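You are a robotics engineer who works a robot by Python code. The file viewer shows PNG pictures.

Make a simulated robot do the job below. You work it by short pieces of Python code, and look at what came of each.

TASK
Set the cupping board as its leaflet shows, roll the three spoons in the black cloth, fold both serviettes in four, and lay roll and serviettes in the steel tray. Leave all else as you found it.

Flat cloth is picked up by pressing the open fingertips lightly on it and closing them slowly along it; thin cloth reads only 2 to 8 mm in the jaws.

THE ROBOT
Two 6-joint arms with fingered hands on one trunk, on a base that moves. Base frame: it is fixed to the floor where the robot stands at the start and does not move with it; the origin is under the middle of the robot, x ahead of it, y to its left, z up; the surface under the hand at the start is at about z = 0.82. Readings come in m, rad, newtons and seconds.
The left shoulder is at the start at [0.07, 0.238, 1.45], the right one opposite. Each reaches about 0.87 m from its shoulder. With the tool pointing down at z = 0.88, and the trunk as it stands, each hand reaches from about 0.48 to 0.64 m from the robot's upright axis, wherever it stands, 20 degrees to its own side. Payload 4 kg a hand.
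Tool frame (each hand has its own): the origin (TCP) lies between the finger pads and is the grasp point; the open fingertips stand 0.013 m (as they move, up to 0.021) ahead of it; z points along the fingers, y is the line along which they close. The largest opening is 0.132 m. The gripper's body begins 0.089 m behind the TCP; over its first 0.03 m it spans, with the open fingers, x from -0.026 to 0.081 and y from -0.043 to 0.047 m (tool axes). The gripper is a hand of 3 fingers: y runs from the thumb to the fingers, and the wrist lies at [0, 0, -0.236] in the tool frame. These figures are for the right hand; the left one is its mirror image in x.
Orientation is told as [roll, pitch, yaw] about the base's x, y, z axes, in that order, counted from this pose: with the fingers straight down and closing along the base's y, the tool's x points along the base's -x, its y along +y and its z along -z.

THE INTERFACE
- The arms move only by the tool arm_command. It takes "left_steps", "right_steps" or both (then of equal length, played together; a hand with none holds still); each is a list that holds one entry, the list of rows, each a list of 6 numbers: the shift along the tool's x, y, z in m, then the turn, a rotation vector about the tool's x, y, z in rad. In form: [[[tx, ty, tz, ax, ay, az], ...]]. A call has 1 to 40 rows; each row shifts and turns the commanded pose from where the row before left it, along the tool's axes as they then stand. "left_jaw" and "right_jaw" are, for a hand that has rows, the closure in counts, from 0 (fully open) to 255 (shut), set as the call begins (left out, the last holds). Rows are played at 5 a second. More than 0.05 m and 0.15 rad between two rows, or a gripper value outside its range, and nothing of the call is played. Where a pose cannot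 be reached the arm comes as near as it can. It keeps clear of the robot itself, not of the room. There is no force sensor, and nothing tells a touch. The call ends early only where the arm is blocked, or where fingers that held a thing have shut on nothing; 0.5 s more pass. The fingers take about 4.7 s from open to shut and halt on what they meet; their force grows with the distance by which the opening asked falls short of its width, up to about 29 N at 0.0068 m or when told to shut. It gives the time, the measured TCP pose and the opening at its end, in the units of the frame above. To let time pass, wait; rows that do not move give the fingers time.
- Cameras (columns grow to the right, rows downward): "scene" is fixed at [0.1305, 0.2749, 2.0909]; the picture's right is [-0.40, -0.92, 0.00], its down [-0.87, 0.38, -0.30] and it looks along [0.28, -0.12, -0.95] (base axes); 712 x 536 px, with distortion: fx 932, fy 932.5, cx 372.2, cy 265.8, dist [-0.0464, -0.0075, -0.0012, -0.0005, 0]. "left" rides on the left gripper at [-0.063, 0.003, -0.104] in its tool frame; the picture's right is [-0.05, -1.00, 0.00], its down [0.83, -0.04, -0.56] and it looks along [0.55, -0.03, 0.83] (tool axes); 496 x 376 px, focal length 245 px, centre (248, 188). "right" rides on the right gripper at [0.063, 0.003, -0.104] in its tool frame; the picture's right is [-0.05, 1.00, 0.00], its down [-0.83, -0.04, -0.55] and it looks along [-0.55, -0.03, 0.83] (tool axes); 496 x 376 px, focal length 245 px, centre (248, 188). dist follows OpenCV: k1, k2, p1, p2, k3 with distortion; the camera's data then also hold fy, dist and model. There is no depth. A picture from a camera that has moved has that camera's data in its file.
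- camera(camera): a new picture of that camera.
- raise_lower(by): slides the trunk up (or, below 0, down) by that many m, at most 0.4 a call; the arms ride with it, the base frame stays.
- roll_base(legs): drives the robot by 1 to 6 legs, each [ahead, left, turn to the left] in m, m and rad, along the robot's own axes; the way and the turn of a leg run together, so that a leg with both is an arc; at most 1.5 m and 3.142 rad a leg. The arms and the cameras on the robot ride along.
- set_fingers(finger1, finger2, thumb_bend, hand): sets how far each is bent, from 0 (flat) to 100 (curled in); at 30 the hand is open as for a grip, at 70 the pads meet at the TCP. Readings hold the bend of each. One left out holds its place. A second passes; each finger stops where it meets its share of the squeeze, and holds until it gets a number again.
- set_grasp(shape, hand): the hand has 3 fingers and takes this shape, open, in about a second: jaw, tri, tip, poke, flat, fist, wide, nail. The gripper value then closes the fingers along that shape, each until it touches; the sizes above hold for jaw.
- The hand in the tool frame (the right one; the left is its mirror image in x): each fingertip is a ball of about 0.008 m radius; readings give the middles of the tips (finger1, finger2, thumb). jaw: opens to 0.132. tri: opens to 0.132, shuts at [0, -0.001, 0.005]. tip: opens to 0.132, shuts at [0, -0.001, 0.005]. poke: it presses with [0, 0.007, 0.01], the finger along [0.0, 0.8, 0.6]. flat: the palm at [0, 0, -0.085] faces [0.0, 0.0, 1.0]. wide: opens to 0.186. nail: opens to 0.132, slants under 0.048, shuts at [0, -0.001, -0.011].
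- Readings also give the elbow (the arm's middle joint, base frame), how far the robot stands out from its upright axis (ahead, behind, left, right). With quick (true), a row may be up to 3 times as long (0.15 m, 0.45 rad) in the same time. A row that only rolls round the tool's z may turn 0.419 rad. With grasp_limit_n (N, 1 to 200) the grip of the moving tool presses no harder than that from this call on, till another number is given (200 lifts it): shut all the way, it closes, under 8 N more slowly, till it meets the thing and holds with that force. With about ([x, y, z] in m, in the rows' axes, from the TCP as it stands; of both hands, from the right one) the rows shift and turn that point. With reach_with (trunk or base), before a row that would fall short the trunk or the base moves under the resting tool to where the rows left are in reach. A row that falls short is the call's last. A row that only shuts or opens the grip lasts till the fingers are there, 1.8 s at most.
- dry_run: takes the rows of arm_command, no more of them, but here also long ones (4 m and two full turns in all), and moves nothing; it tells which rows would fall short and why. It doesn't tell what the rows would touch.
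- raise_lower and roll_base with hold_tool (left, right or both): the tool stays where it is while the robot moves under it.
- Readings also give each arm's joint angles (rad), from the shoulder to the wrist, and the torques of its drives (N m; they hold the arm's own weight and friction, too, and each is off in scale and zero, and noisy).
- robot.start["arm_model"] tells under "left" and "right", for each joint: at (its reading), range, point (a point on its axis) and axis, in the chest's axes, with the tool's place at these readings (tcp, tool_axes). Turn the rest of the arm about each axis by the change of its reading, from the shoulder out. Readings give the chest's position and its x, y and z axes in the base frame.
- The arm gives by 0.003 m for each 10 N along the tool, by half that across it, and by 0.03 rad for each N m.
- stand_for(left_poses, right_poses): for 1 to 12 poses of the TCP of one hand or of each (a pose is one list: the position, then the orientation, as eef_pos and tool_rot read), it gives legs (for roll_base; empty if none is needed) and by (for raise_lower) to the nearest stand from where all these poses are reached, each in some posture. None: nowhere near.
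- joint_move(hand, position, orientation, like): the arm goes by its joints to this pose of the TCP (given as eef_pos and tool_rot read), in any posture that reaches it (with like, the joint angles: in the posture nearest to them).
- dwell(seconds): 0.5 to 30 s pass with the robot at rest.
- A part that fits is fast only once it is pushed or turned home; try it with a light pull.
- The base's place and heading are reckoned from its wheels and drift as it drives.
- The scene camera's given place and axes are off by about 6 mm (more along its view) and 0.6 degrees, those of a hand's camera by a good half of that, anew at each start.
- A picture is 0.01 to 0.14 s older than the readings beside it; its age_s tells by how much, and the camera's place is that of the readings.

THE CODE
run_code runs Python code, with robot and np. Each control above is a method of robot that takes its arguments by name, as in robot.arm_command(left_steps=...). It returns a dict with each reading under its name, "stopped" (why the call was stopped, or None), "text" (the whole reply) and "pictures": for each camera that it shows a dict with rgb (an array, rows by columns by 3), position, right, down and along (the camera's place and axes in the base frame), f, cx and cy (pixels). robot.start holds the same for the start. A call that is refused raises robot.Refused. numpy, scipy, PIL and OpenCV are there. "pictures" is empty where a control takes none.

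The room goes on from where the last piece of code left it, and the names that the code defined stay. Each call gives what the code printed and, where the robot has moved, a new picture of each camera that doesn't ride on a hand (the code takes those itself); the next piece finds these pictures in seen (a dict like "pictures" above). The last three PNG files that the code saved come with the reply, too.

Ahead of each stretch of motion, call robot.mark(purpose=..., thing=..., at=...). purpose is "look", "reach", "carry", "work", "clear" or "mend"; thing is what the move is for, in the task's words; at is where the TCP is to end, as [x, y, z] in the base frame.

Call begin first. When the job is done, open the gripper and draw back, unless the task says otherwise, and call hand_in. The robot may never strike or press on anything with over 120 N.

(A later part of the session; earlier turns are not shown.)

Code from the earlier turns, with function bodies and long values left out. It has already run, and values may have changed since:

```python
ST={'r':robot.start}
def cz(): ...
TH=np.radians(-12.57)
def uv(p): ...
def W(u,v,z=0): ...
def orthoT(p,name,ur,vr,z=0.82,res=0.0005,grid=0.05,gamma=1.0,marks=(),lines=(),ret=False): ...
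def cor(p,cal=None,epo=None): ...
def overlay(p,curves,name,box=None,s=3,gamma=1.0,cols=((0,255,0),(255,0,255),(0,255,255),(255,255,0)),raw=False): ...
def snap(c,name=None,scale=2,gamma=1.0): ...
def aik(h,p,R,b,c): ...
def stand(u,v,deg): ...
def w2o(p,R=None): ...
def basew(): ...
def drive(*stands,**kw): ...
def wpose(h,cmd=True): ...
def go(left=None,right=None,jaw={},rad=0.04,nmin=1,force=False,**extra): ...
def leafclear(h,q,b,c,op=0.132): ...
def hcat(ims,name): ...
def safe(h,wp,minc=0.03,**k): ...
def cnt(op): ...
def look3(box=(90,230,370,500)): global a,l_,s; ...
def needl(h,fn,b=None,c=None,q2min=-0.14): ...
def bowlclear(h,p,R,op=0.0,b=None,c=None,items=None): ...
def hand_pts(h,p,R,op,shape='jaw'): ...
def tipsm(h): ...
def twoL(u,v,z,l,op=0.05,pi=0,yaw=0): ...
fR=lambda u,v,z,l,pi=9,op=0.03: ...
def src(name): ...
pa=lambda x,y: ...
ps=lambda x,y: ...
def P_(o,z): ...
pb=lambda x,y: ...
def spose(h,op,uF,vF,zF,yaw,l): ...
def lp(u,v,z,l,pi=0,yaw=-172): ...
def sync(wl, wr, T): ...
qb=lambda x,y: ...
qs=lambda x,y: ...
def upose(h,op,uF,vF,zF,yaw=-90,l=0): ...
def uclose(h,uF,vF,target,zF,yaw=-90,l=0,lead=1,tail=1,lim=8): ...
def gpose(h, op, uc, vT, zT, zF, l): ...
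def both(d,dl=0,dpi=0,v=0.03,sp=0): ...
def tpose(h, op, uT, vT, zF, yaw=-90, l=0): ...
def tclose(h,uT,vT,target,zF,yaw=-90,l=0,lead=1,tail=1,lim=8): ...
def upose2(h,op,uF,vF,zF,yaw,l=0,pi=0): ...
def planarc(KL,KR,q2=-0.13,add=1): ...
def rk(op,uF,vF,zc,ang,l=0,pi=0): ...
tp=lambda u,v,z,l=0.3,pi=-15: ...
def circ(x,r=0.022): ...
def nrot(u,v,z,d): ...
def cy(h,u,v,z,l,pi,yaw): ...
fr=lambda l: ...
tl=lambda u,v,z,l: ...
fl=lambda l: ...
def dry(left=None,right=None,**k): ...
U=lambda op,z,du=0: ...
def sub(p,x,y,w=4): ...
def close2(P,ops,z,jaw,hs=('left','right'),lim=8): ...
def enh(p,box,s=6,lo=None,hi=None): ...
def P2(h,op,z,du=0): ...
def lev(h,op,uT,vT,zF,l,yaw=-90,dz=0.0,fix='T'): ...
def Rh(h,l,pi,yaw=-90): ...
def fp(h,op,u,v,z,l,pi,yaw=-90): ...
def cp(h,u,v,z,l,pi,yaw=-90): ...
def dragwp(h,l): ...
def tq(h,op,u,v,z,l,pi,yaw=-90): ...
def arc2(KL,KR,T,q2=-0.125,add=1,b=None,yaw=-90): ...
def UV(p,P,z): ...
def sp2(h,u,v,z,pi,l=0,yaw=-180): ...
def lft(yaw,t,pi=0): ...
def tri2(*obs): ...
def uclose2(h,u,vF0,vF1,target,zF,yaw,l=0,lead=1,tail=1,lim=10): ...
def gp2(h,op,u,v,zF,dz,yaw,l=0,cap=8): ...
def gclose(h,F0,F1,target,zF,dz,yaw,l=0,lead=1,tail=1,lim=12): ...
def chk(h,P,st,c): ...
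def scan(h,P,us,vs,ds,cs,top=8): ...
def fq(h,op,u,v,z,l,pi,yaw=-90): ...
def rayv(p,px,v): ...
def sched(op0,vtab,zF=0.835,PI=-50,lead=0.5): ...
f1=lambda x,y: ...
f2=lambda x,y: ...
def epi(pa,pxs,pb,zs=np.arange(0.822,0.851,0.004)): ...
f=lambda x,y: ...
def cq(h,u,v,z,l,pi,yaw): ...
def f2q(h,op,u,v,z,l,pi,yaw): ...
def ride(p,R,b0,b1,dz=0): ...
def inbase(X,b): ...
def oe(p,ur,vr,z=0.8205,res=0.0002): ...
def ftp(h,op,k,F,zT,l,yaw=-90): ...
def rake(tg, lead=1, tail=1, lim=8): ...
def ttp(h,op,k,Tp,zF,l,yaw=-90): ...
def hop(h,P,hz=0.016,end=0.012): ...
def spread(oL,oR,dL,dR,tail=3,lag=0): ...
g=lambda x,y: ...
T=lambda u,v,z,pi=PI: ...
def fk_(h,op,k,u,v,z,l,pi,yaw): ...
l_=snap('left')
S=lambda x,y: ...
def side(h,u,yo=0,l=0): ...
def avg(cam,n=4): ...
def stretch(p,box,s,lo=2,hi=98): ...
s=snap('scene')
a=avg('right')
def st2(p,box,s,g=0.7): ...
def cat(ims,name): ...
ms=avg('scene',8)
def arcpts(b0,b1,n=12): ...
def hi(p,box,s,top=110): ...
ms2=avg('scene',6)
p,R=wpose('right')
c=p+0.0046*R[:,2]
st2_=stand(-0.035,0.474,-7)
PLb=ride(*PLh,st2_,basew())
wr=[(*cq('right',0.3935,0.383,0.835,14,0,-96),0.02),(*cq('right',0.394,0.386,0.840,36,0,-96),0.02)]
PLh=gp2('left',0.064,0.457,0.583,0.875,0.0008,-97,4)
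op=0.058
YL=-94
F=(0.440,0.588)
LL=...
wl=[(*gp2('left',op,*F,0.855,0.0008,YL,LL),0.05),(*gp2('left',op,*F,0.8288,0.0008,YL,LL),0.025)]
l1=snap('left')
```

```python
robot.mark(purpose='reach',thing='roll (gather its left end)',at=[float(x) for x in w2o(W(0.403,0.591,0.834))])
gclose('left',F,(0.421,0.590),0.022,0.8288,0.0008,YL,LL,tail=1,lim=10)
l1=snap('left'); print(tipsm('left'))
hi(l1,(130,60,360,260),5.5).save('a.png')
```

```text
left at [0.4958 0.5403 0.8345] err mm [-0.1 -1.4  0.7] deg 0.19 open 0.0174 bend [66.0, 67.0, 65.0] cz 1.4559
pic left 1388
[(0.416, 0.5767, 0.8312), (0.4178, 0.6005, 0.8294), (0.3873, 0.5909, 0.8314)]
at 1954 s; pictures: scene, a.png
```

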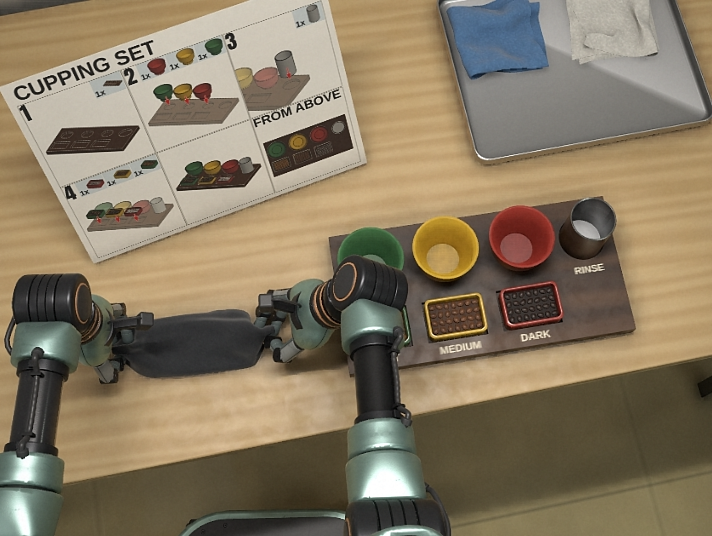

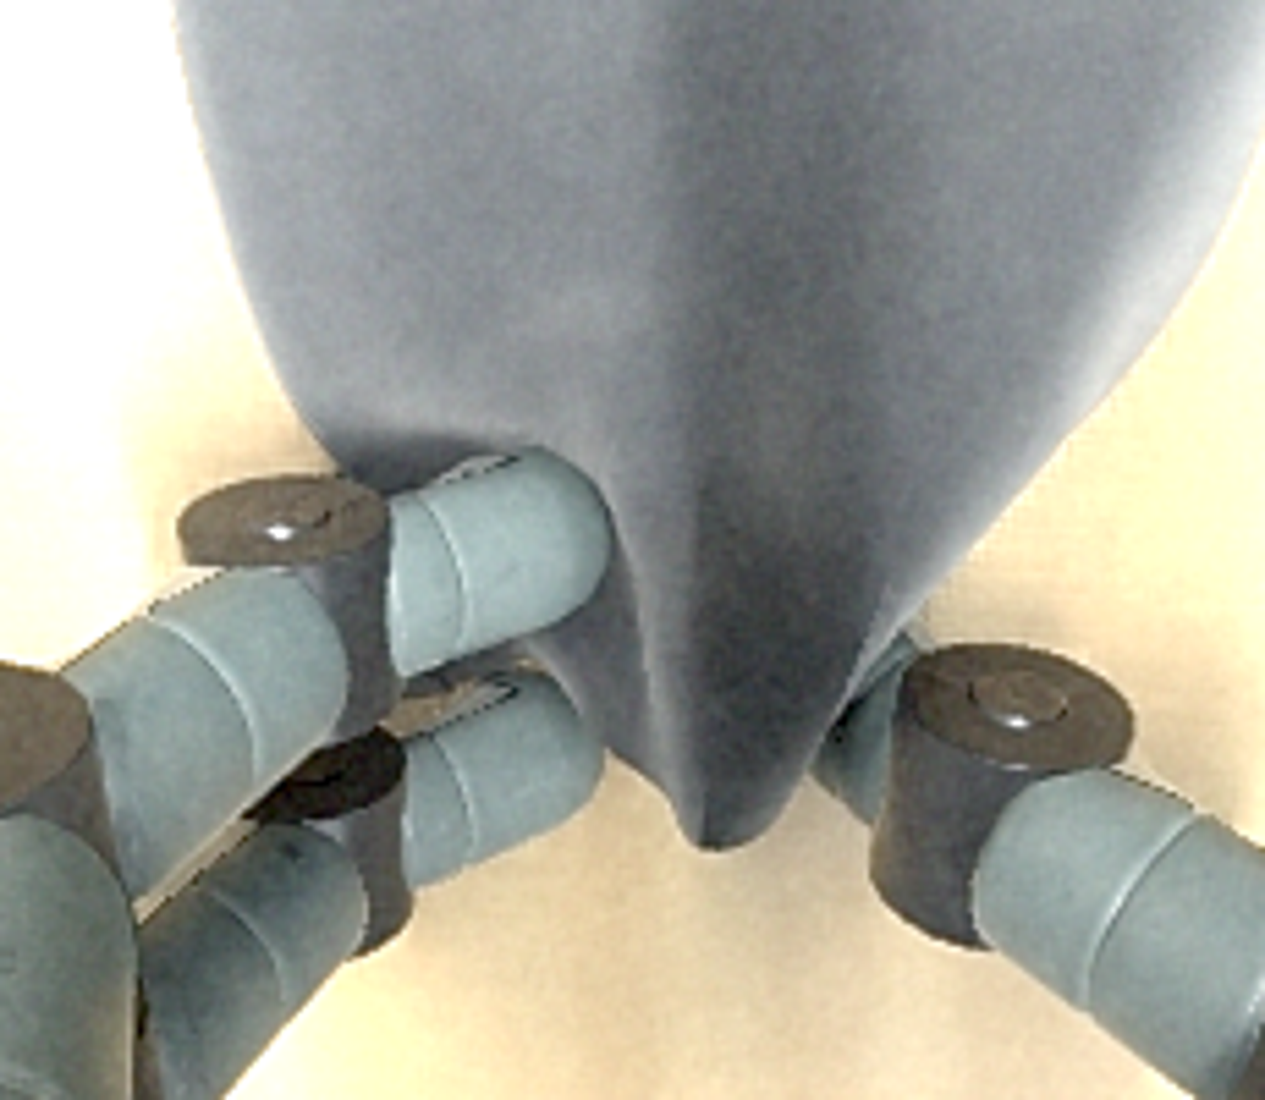

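```python
gclose('left',(0.418,0.590),(0.412,0.590),0.0,0.8288,0.0008,YL,LL,tail=2,lim=10)
l1=snap('left'); print(tipsm('left'))
for h in ('left','right'):
    p,R=wpose(h); c=p+0.0046*R[:,2]; print(h,uv(c),c[2])
robot.mark(purpose='carry',thing='roll',at=[float(x) for x in w2o(W(0.67,-0.04,0.845))])
wl=[cq('left',0.403,0.588,0.842,7,0,-94),cq('left',0.403,0.581,0.866,13,0,-94)]
wr=[cq('right',0.395,0.390,0.846,35,0,-96),cq('right',0.395,0.392,0.866,35,0,-96)]
print(chk('left',wl,None,cz()),chk('right',wr,None,cz()))
wl,wr=sync(wl,wr,[0.6,0.9])
safe('left',wl,0.03,op=0,rad=0.004); safe('right',wr,0.03,op=0,rad=0.004)
go(left=wl,right=wr,rad=0.004)
look3((60,230,330,420)); print(tipsm('left'),tipsm('right'))
cat([hi(k,(130,0,360,260),3.3) for k in (l_,a)],'b.png')
```

```text
left at [0.4979 0.5398 0.8346] err mm [ 0.2 -0.9  0.8] deg 0.19 open 0.0048 bend [70.0, 72.0, 71.0] cz 1.4559
pic left 1389
[(0.4116, 0.578, 0.8313), (0.4096, 0.6017, 0.8304), (0.3989, 0.5897, 0.8333)]
left [0.404  0.5906] 0.8291992539193687
right [0.3944 0.3878] 0.8391885084467698
[(-0.13, 0.53), (-0.09, 0.47)] [(-0.13, 0.64), (-0.15, 0.58)]
left rows 8 margin 0.03 leaflet (0.075, 'f1', [0.404, 0.59])
right rows 8 margin 0.03 leaflet (0.125, 'f1', [0.394, 0.386])
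  left at [0.4956 0.5305 0.8711] err mm [ 0.1 -1.5  0.6] deg 0.22 open 0.004 bend [70.0, 72.0, 71.0] cz 1.4559
  right at [0.4601 0.3418 0.8696] err mm [ 0.4 -0.8 -0.2] deg 0.37 open 0.0026 bend [70.0, 72.0, 72.0] cz 1.4559
pic right 1390
pic left 1391
pic scene 1392
[(0.4117, 0.5672, 0.8699), (0.4086, 0.5918, 0.8661), (0.3979, 0.58, 0.8699)] [(0.4061, 0.4005, 0.8731), (0.3984, 0.3799, 0.8598), (0.3899, 0.3902, 0.8677)]
at 1958 s; pictures: scene, a.png, s.png, b.png
```

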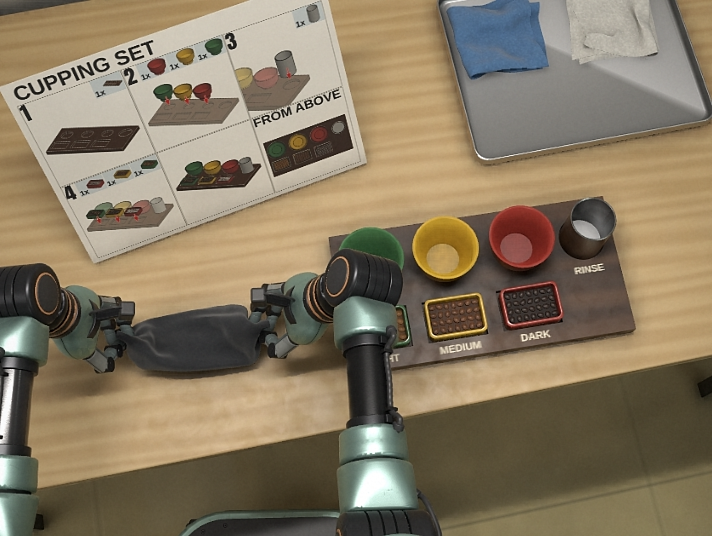

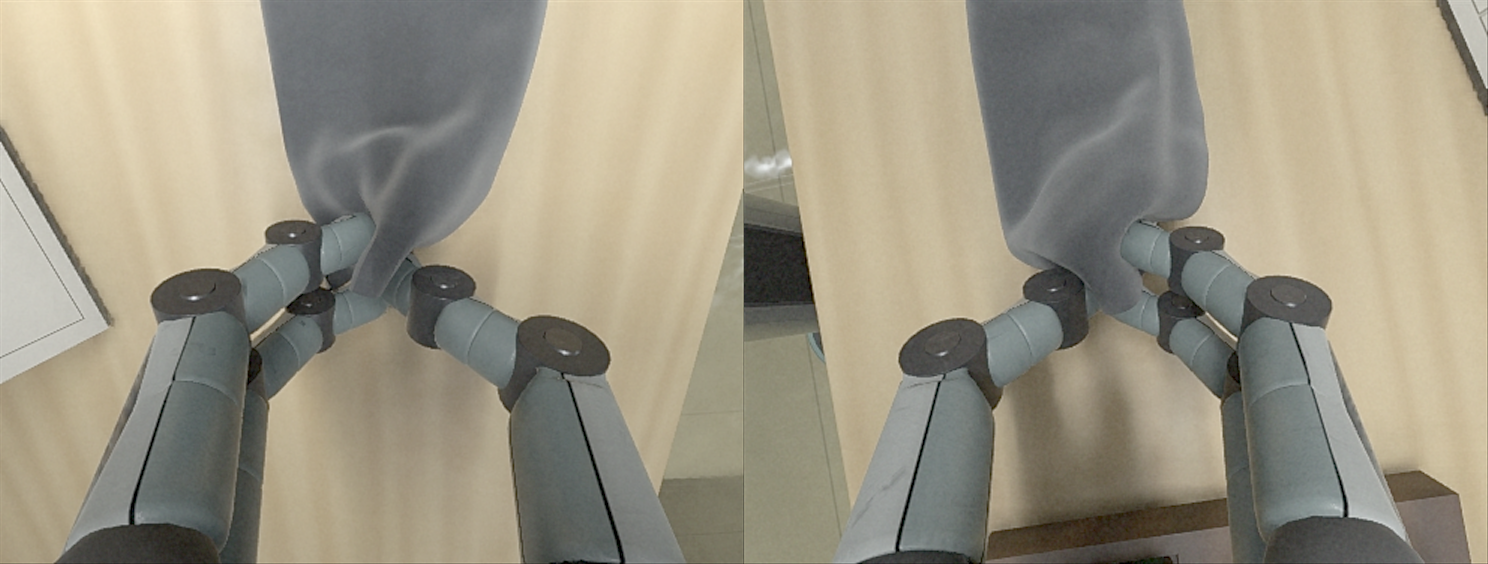

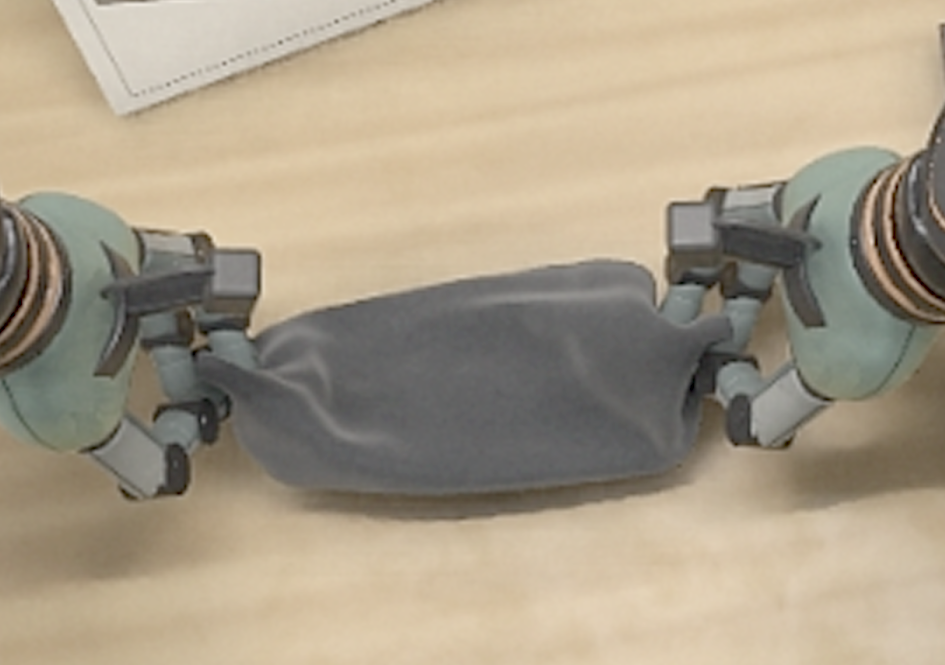

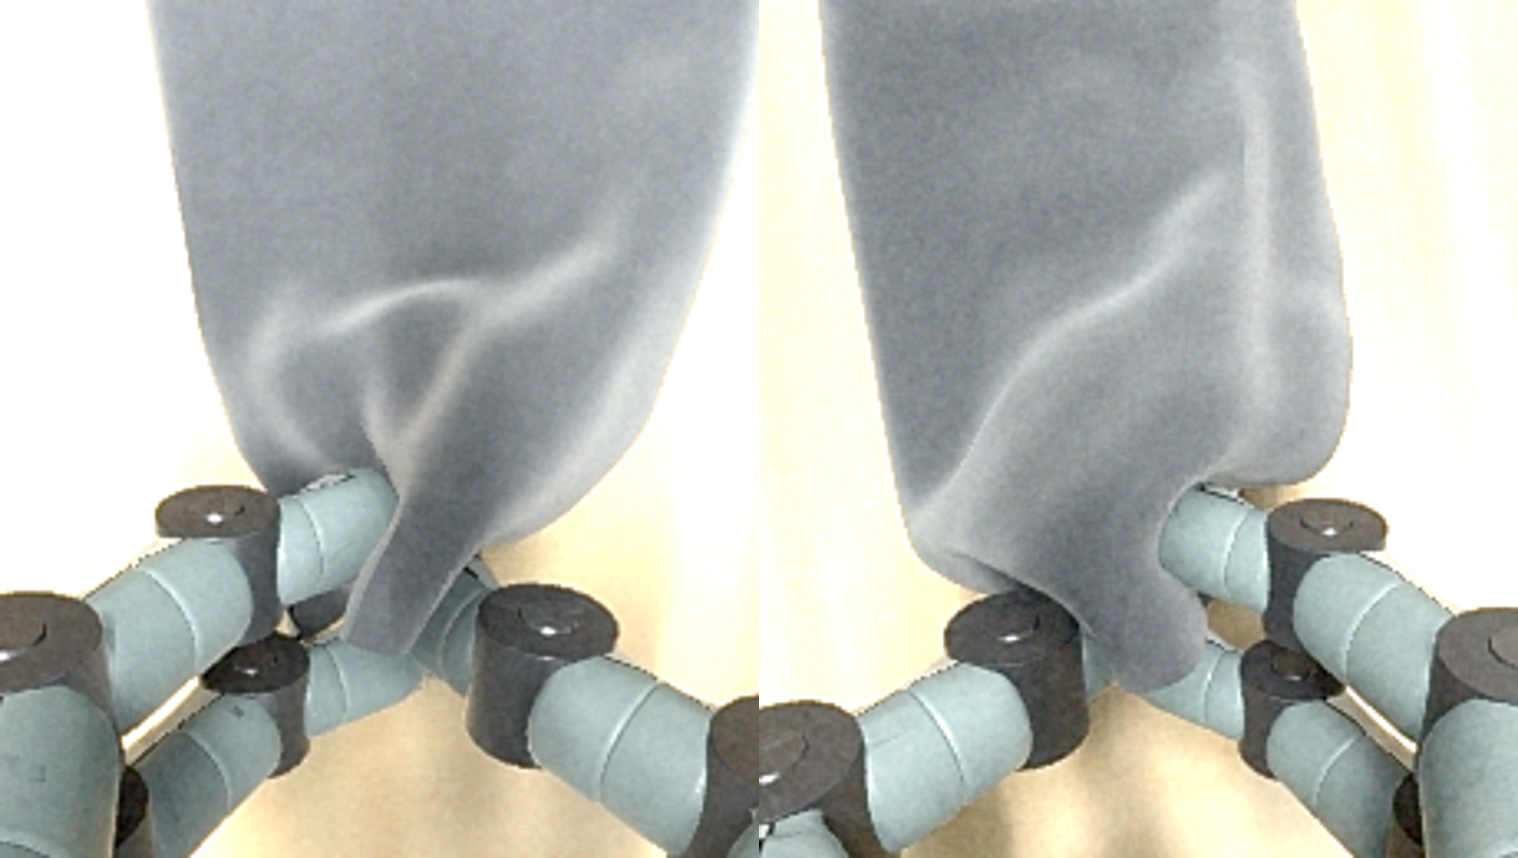

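```python
KL=[(0.402,0.577,0.915),(0.402,0.565,0.98)]; KR=[(0.398,0.388,0.915),(0.402,0.376,0.98)]
wl=[];wr=[]
for kl,kr in zip(KL,KR):
    lL=needl('left',lambda l:cq('left',*kl,l,0,-94),q2min=-0.12); lR=needl('right',lambda l:cq('right',*kr,l,0,-96),q2min=-0.14); print(lL,lR)
    wl.append(cq('left',*kl,lL,0,-94)); wr.append(cq('right',*kr,max(lR,35),0,-96))
st3=stand(0.215,-0.165,0); b=basew()
for bb in arcpts(b,st3):
    o=[]
    for h,P in (('left',wl[-1]),('right',wr[-1])):
        Q=ride(*P,b,bb); o.append((uv(Q[0]).round(3).tolist(),leafclear(h,aik(h,*Q,bb,cz()),bb,cz(),0.01)))
    print(uv(bb).round(3),round(np.degrees(bb[2]-TH)),o)
wl,wr=sync(wl,wr,[0.9,1.1])
safe('left',wl,0.03,op=0,rad=0.01); safe('right',wr,0.03,op=0,rad=0.01)
go(left=wl,right=wr,rad=0.01)
look3((60,200,330,420)); print(tipsm('left'),tipsm('right'))
```

```text
13.0 37.0
17.5 36.5
[-0.03   0.479] -7 [([0.402, 0.566], (0.146, 'f1')), ([0.402, 0.373], (0.187, 'f1'))]
[-0.011  0.42 ] -6 [([0.42, 0.511], (0.14, 'f1')), ([0.422, 0.318], (0.179, 'f1'))]
[0.009 0.36 ] -6 [([0.439, 0.456], (0.133, 'f1')), ([0.443, 0.263], (0.169, 'f1'))]
[0.029 0.301] -5 [([0.458, 0.402], (0.125, 'f1')), ([0.464, 0.209], (0.159, 'f1'))]
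[0.05  0.242] -4 [([0.478, 0.347], (0.117, 'f1')), ([0.486, 0.154], (0.159, 'f1'))]
[0.072 0.183] -4 [([0.499, 0.293], (0.109, 'f1')), ([0.509, 0.1], (0.168, 'f1'))]
[0.094 0.124] -3 [([0.52, 0.239], (0.099, 'f1')), ([0.532, 0.046], (0.187, 'f1'))]
[0.117 0.066] -2 [([0.542, 0.185], (0.09, 'f1')), ([0.556, -0.007], (0.218, 'f1'))]
[0.141 0.008] -2 [([0.564, 0.132], (0.088, 'f1')), ([0.58, -0.061], (0.258, 'f1'))]
[ 0.165 -0.05 ] -1 [([0.587, 0.078], (0.112, 'f1')), ([0.605, -0.114], (0.302, 'f1'))]
[ 0.19  -0.108] -1 [([0.61, 0.025], (0.151, 'f1')), ([0.63, -0.167], (0.35, 'f1'))]
[ 0.215 -0.165] 0 [([0.634, -0.027], (0.19, 'hand')), ([0.657, -0.219], (0.401, 'f1'))]
left rows 11 margin 0.06 leaflet (0.094, 'f1', [0.403, 0.581])
right rows 11 margin 0.03 leaflet (0.14, 'f1', [0.395, 0.389])
  left at [0.4922 0.5158 0.9847] err mm [-0.1 -0.9  0.3] deg 0.10 open 0.004 bend [70.0, 72.0, 71.0] cz 1.4559
  right at [0.4649 0.3249 0.9834] err mm [ 0.6 -0.7 -0.3] deg 0.26 open 0.0026 bend [70.0, 72.0, 72.0] cz 1.4559
pic right 1393
pic left 1394
pic scene 1395
[(0.4104, 0.5521, 0.9845), (0.4073, 0.5763, 0.9788), (0.3967, 0.5649, 0.9835)] [(0.4133, 0.3844, 0.9871), (0.4055, 0.3641, 0.9734), (0.397, 0.3742, 0.9816)]
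at 1962 s; pictures: scene, a.png, s.png
```

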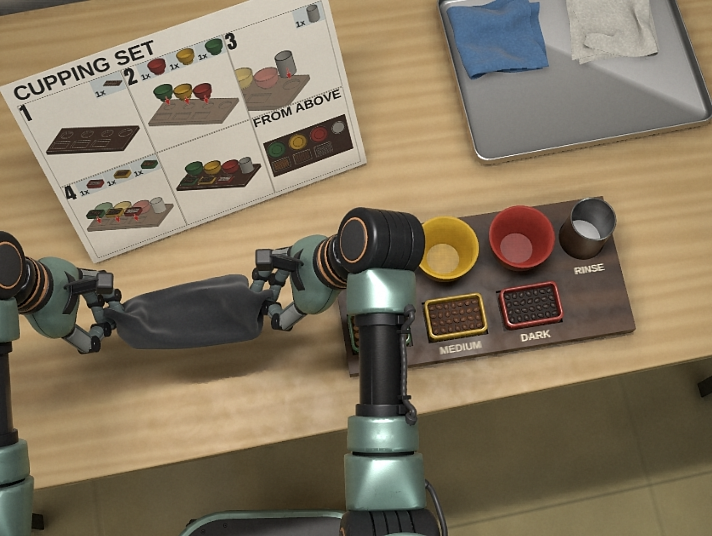

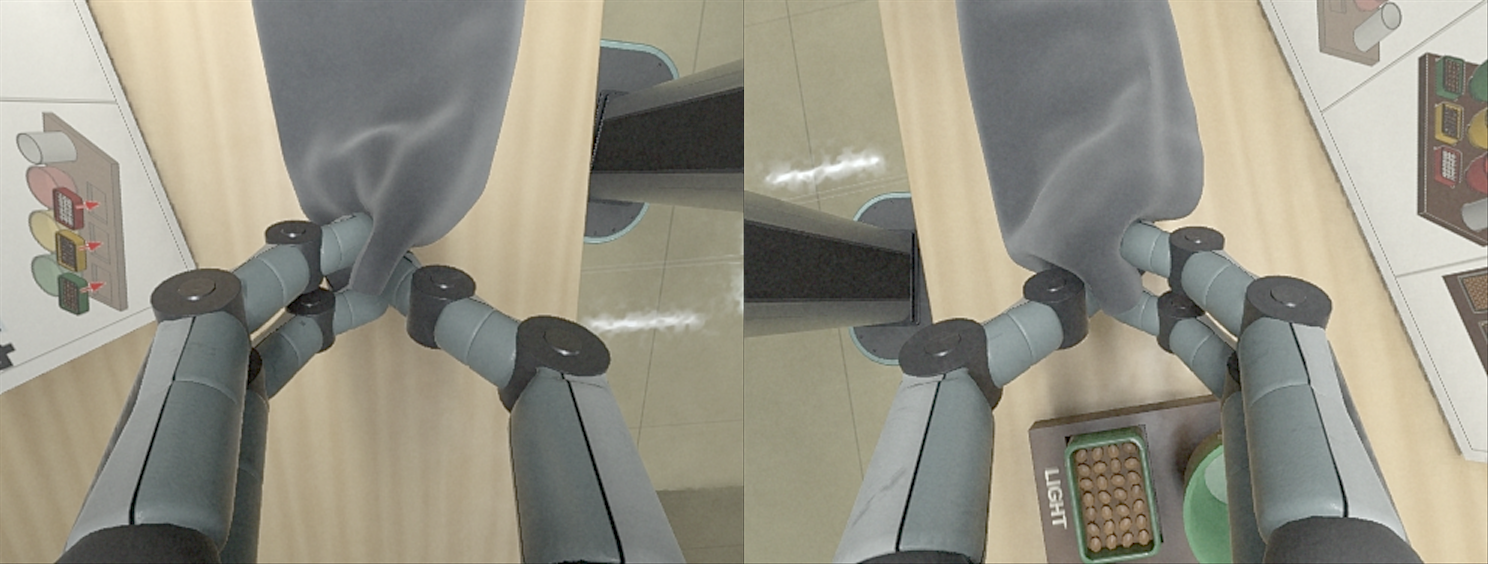

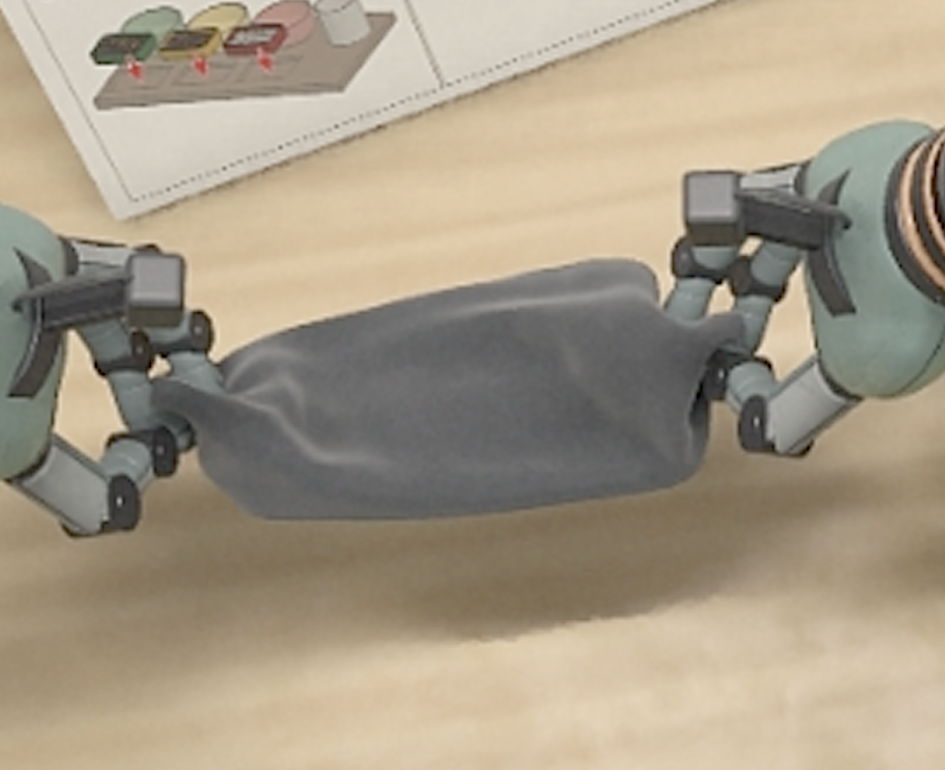

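```python
robot.mark(purpose='carry',thing='roll',at=[float(x) for x in w2o(W(0.68,-0.035,0.845))])
drive(st3)
look3((430,0,712,230)); print(tipsm('left'),tipsm('right'),ST['r']['left_opening'],ST['r']['right_opening'])
hcat([orthoT(cor(k),None,(0.55,0.95),(-0.38,0.12),z=0.843,res=0.00066,grid=0.02,gamma=0.9) for k in (l_,a)],'b.png')
```

```text
legs [[ 0.283 -0.629  0.119]] stopped None now [ 0.2112 -0.1803] deg 0.0 ep 60 t 1965.8
pic right 1396
pic left 1397
pic scene 1398
[(0.6426, -0.0593, 0.9844), (0.6368, -0.0356, 0.9787), (0.6275, -0.0481, 0.9835)] [(0.6638, -0.2257, 0.9874), (0.6584, -0.2467, 0.9737), (0.6488, -0.2376, 0.9818)] 0.004 0.0026
at 1966 s; pictures: scene, a.png, s.png, b.png
```

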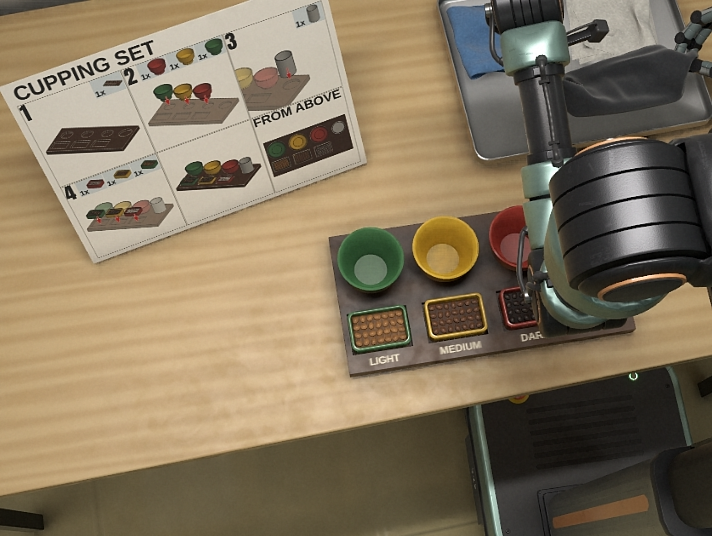

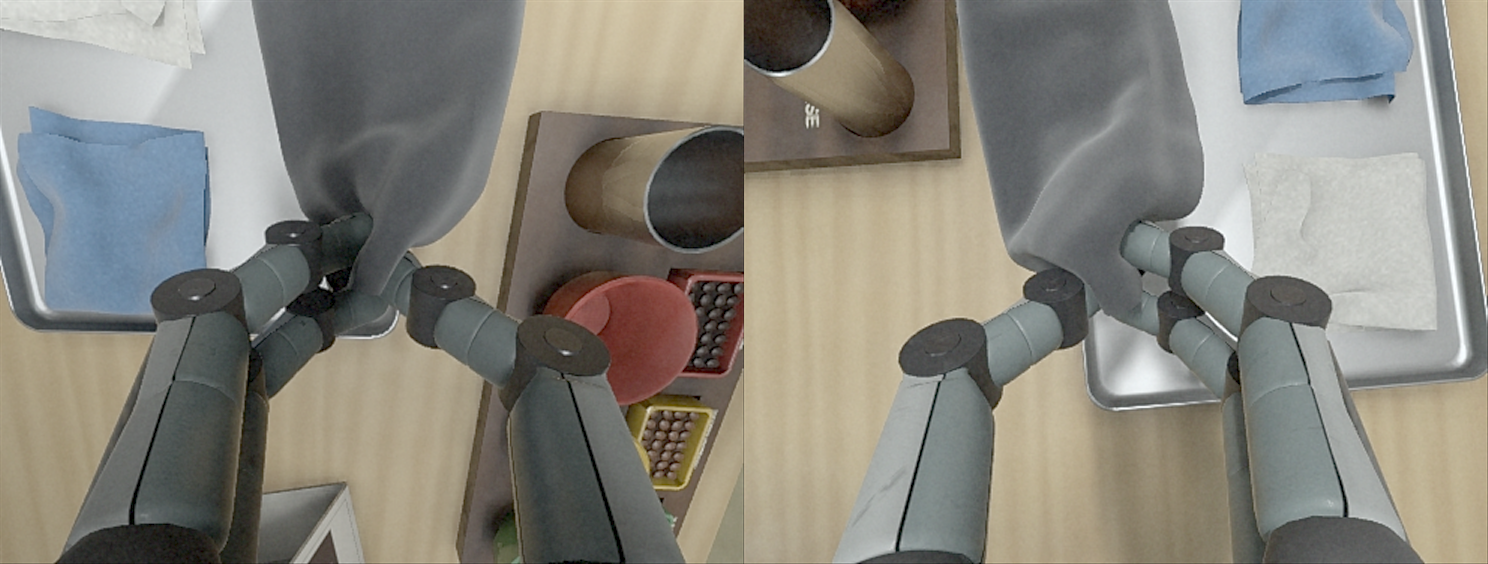

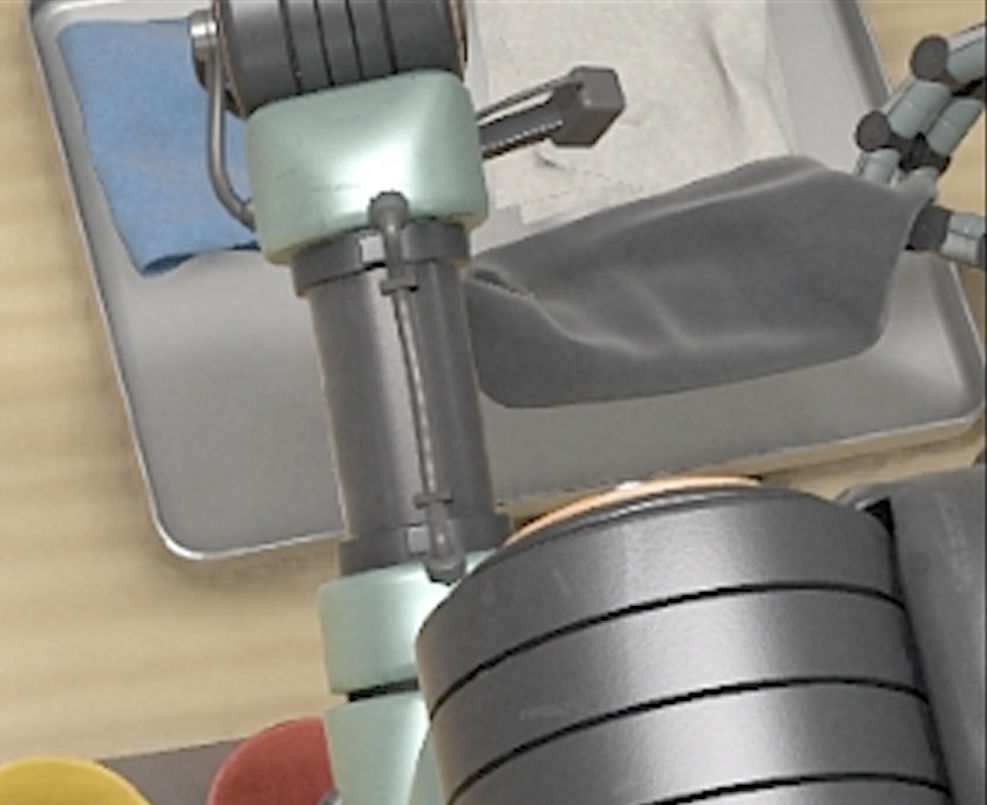

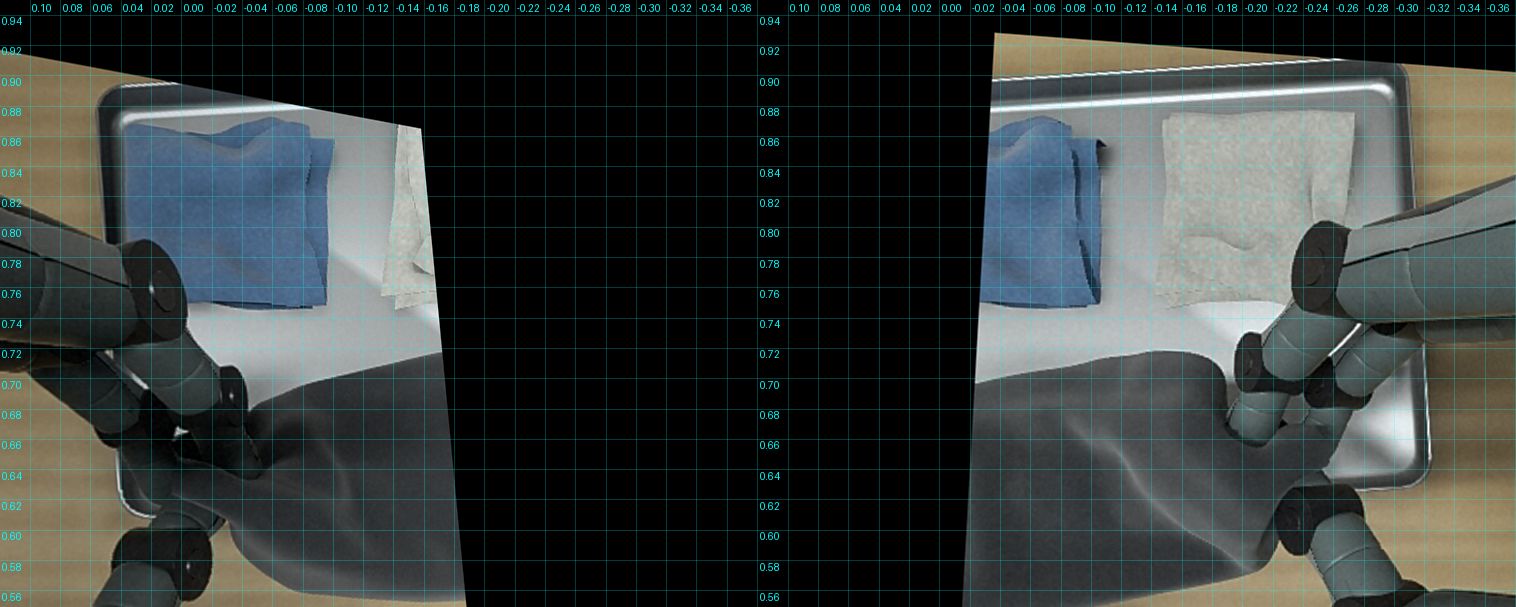

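```python
for h in ('left','right'):
    p,R=wpose(h); c=p+0.0046*R[:,2]; print(h,uv(c),c[2])
KL=[(0.675,-0.046,0.93),(0.684,-0.046,0.872)]; KR=[(0.682,-0.236,0.93),(0.686,-0.236,0.872)]
wl=[];wr=[]
for kl,kr in zip(KL,KR):
    lL=needl('left',lambda l:cq('left',*kl,l,0,-88),q2min=-0.12); lR=needl('right',lambda l:cq('right',*kr,l,0,-90),q2min=-0.14); print(lL,lR)
    wl.append(cq('left',*kl,max(lL,15),0,-88)); wr.append(cq('right',*kr,max(lR,33),0,-90))
wl,wr=sync(wl,wr,[1.0,1.0])
safe('left',wl,0.03,op=0,rad=0.015); safe('right',wr,0.03,op=0,rad=0.015)
go(left=wl,right=wr,rad=0.015)
look3((430,0,712,230)); print(tipsm('left'),tipsm('right'))
```

```text
left [ 0.6329 -0.0483] 0.9802081885068414
right [ 0.6543 -0.2358] 0.9799966776028792
15.0 32.0
13.0 29.5
left rows 11 margin 0.04 leaflet (0.164, 'wrist', [0.684, -0.045])
right rows 11 margin 0.05 leaflet (0.413, 'f1', [0.685, -0.239])
  left at [ 0.6843 -0.128   0.8768] err mm [0.5 0.5 0.4] deg 0.27 open 0.004 bend [70.0, 72.0, 71.0] cz 1.4559
  right at [ 0.658  -0.3202  0.8756] err mm [-0.2  0.3 -0.3] deg 0.24 open 0.0026 bend [70.0, 72.0, 72.0] cz 1.4559
pic right 1399
pic left 1400
pic scene 1401
[(0.694, -0.0566, 0.8761), (0.6883, -0.0327, 0.8713), (0.679, -0.0454, 0.8756)] [(0.6953, -0.2252, 0.8786), (0.6898, -0.2469, 0.8661), (0.6803, -0.2373, 0.8737)]
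at 1969 s; pictures: scene, a.png, s.png
```

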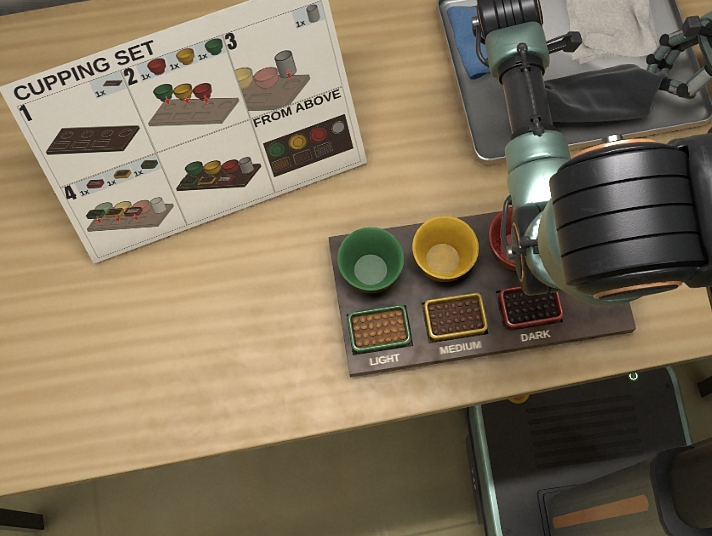

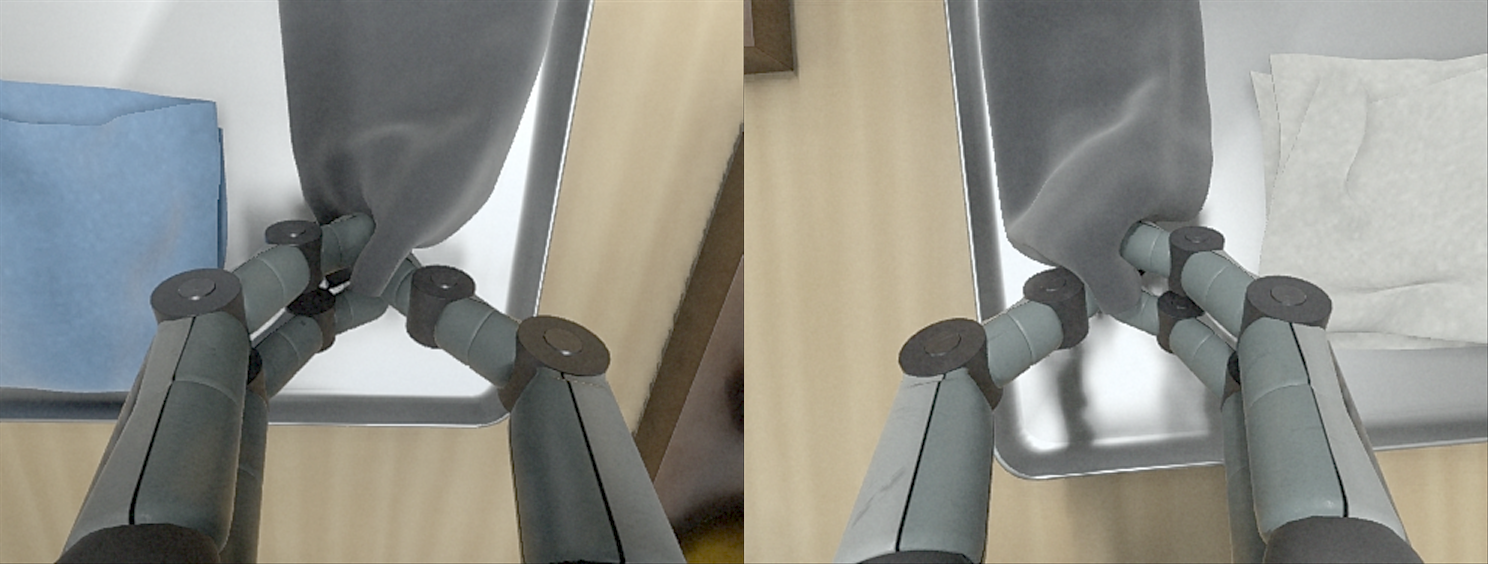

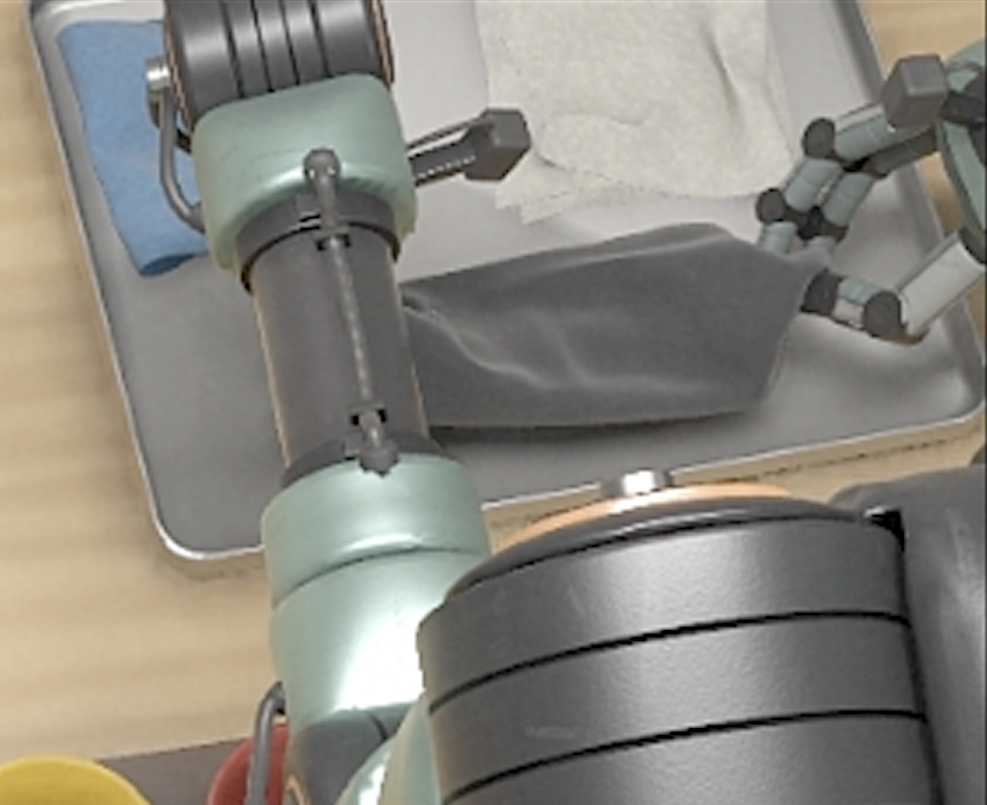

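```python
wl=[cq('left',0.686,-0.044,0.853,14,0,-88),cq('left',0.689,-0.040,0.839,12,0,-88)]
wr=[cq('right',0.688,-0.237,0.855,32,0,-90),cq('right',0.692,-0.240,0.843,30,0,-90)]
print(chk('left',wl,None,cz()),chk('right',wr,None,cz()),hand_pts('left',*wl[-1],0)[:,2].min(),hand_pts('right',*wr[-1],0)[:,2].min())
wl,wr=sync(wl,wr,[0.6,0.7])
safe('left',wl,0.03,op=0,rad=0.005); safe('right',wr,0.03,op=0,rad=0.005)
go(left=wl,right=wr,rad=0.005)
look3((430,0,712,230)); print(tipsm('left'),tipsm('right'))
```

```text
[(-0.1, 0.55), (-0.1, 0.6)] [(-0.11, 0.64), (-0.11, 0.68)] 0.8361138006698934 0.8366535898384861
left rows 7 margin 0.07 leaflet (0.161, 'wrist', [0.686, -0.043])
right rows 7 margin 0.06 leaflet (0.413, 'f1', [0.687, -0.239])
  left at [ 0.6901 -0.1235  0.8433] err mm [ 0.5  0.  -0.2] deg 0.27 open 0.004 bend [70.0, 72.0, 71.0] cz 1.4559
  right at [ 0.6631 -0.3245  0.8467] err mm [-0.5  0.6 -0.3] deg 0.33 open 0.0026 bend [70.0, 72.0, 72.0] cz 1.4559
pic right 1402
pic left 1403
pic scene 1404
[(0.6991, -0.0512, 0.8419), (0.6934, -0.0271, 0.8385), (0.6841, -0.04, 0.8421)] [(0.6996, -0.2288, 0.8482), (0.6955, -0.2509, 0.8376), (0.6859, -0.241, 0.8447)]
at 1970 s; pictures: scene, a.png, s.png
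```

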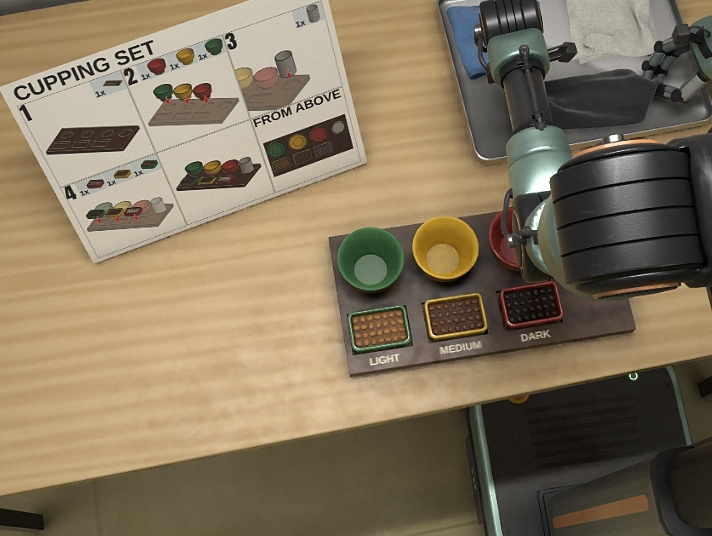

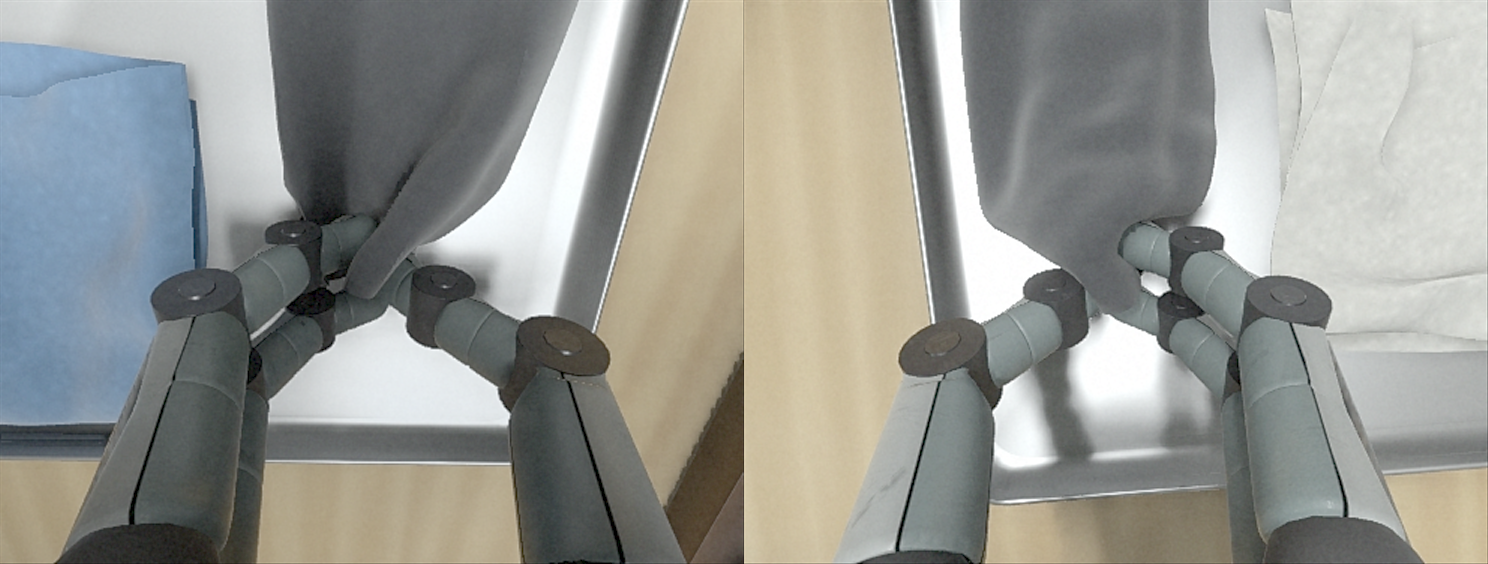

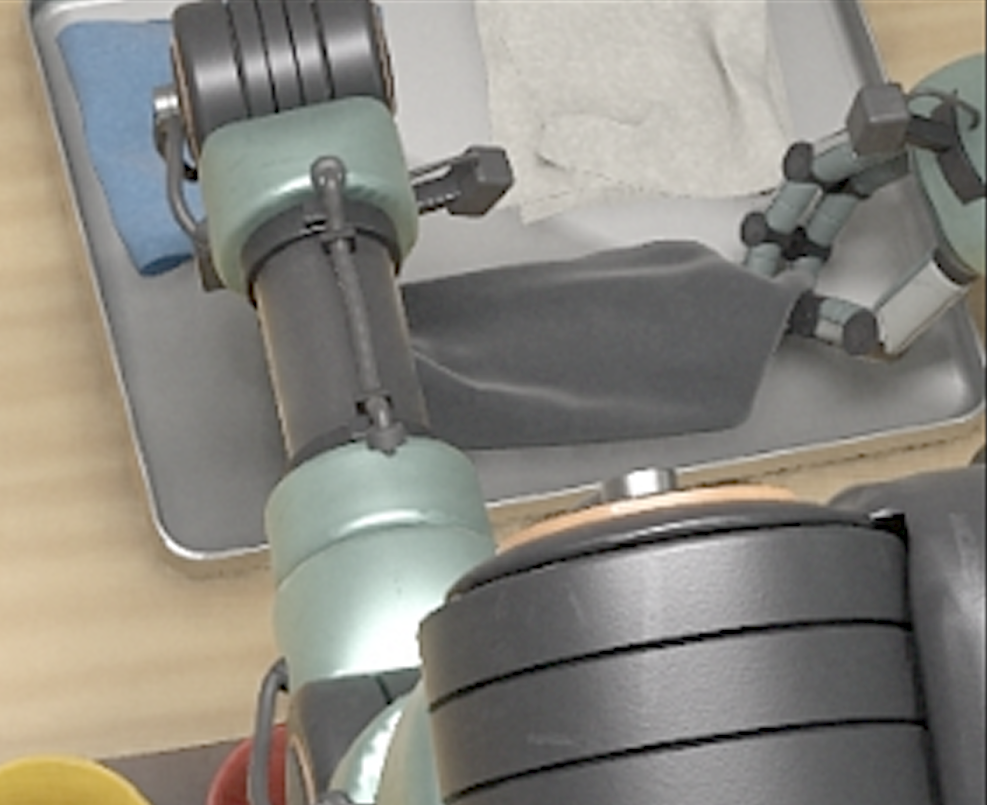

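```python
robot.mark(purpose='clear',thing='roll',at=[float(x) for x in w2o(W(0.68,-0.02,0.93))])
op=0.034
go(left=[(*cq('left',0.689,-0.037,0.8395,11,0,-88),0.004)],right=[(*cq('right',0.692,-0.243,0.843,29,0,-90),0.004)],jaw={'left':cnt(op),'right':cnt(op)},nmin=7)
l1=snap('left'); a1=snap('right')
wl=[cq('left',0.689,-0.006,0.844,6,0,-88),cq('left',0.688,0.0,0.875,5,0,-88),cq('left',0.685,-0.015,0.925,8,0,-88)]
wr=[cq('right',0.693,-0.276,0.848,22,0,-90),cq('right',0.693,-0.284,0.878,20,0,-90),cq('right',0.69,-0.272,0.925,23,0,-90)]
print(chk('left',wl,None,cz()),chk('right',wr,None,cz()))
for h,w in (('left',wl),('right',wr)):
    H=hand_pts(h,*w[0],op); U_=np.array([np.r_[uv(x),x[2]] for x in H]); low=U_[U_[:,2]<0.856]; print(h,low.min(0).round(3),low.max(0).round(3))
wl,wr=sync(wl,wr,[0.8,0.5,0.7])
safe('left',wl,0.03,op=op,rad=0.008); safe('right',wr,0.03,op=op,rad=0.008)
go(left=wl,right=wr,rad=0.008)
look3((430,0,712,230))
hcat([overlay(k,[],None,s=1.5,gamma=0.55) for k in (l1,a1)],'b.png')
```

```text
left at [ 0.6896 -0.1203  0.8439] err mm [-0.5  0.3 -0.1] deg 0.23 open 0.0352 bend [60.0, 60.0, 59.0] cz 1.4559
  right at [ 0.6626 -0.3276  0.8469] err mm [-0.5  0.4 -0.1] deg 0.26 open 0.0341 bend [60.0, 60.0, 59.0] cz 1.4559
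pic left 1405
pic right 1406
[(-0.08, 0.56), (-0.09, 0.45), (-0.11, 0.3)] [(-0.11, 0.61), (-0.12, 0.5), (-0.13, 0.37)]
left [ 0.658 -0.017  0.842] [0.726 0.008 0.855]
right [ 0.662 -0.292  0.843] [ 0.73  -0.265  0.855]
left rows 11 margin 0.07 leaflet (0.151, 'hand', [0.688, -0.002])
right rows 11 margin 0.04 leaflet (0.428, 'cam', [0.692, -0.252])
  left at [ 0.6883 -0.0984  0.9304] err mm [-0.9  0.1  0.8] deg 0.24 open 0.0352 bend [60.0, 60.0, 59.0] cz 1.4559
  right at [ 0.6561 -0.3563  0.9295] err mm [-1.  -0.3  0.3] deg 0.30 open 0.0341 bend [60.0, 60.0, 59.0] cz 1.4559
pic right 1407
pic left 1408
pic scene 1409
at 1975 s; pictures: scene, a.png, s.png, b.png
```

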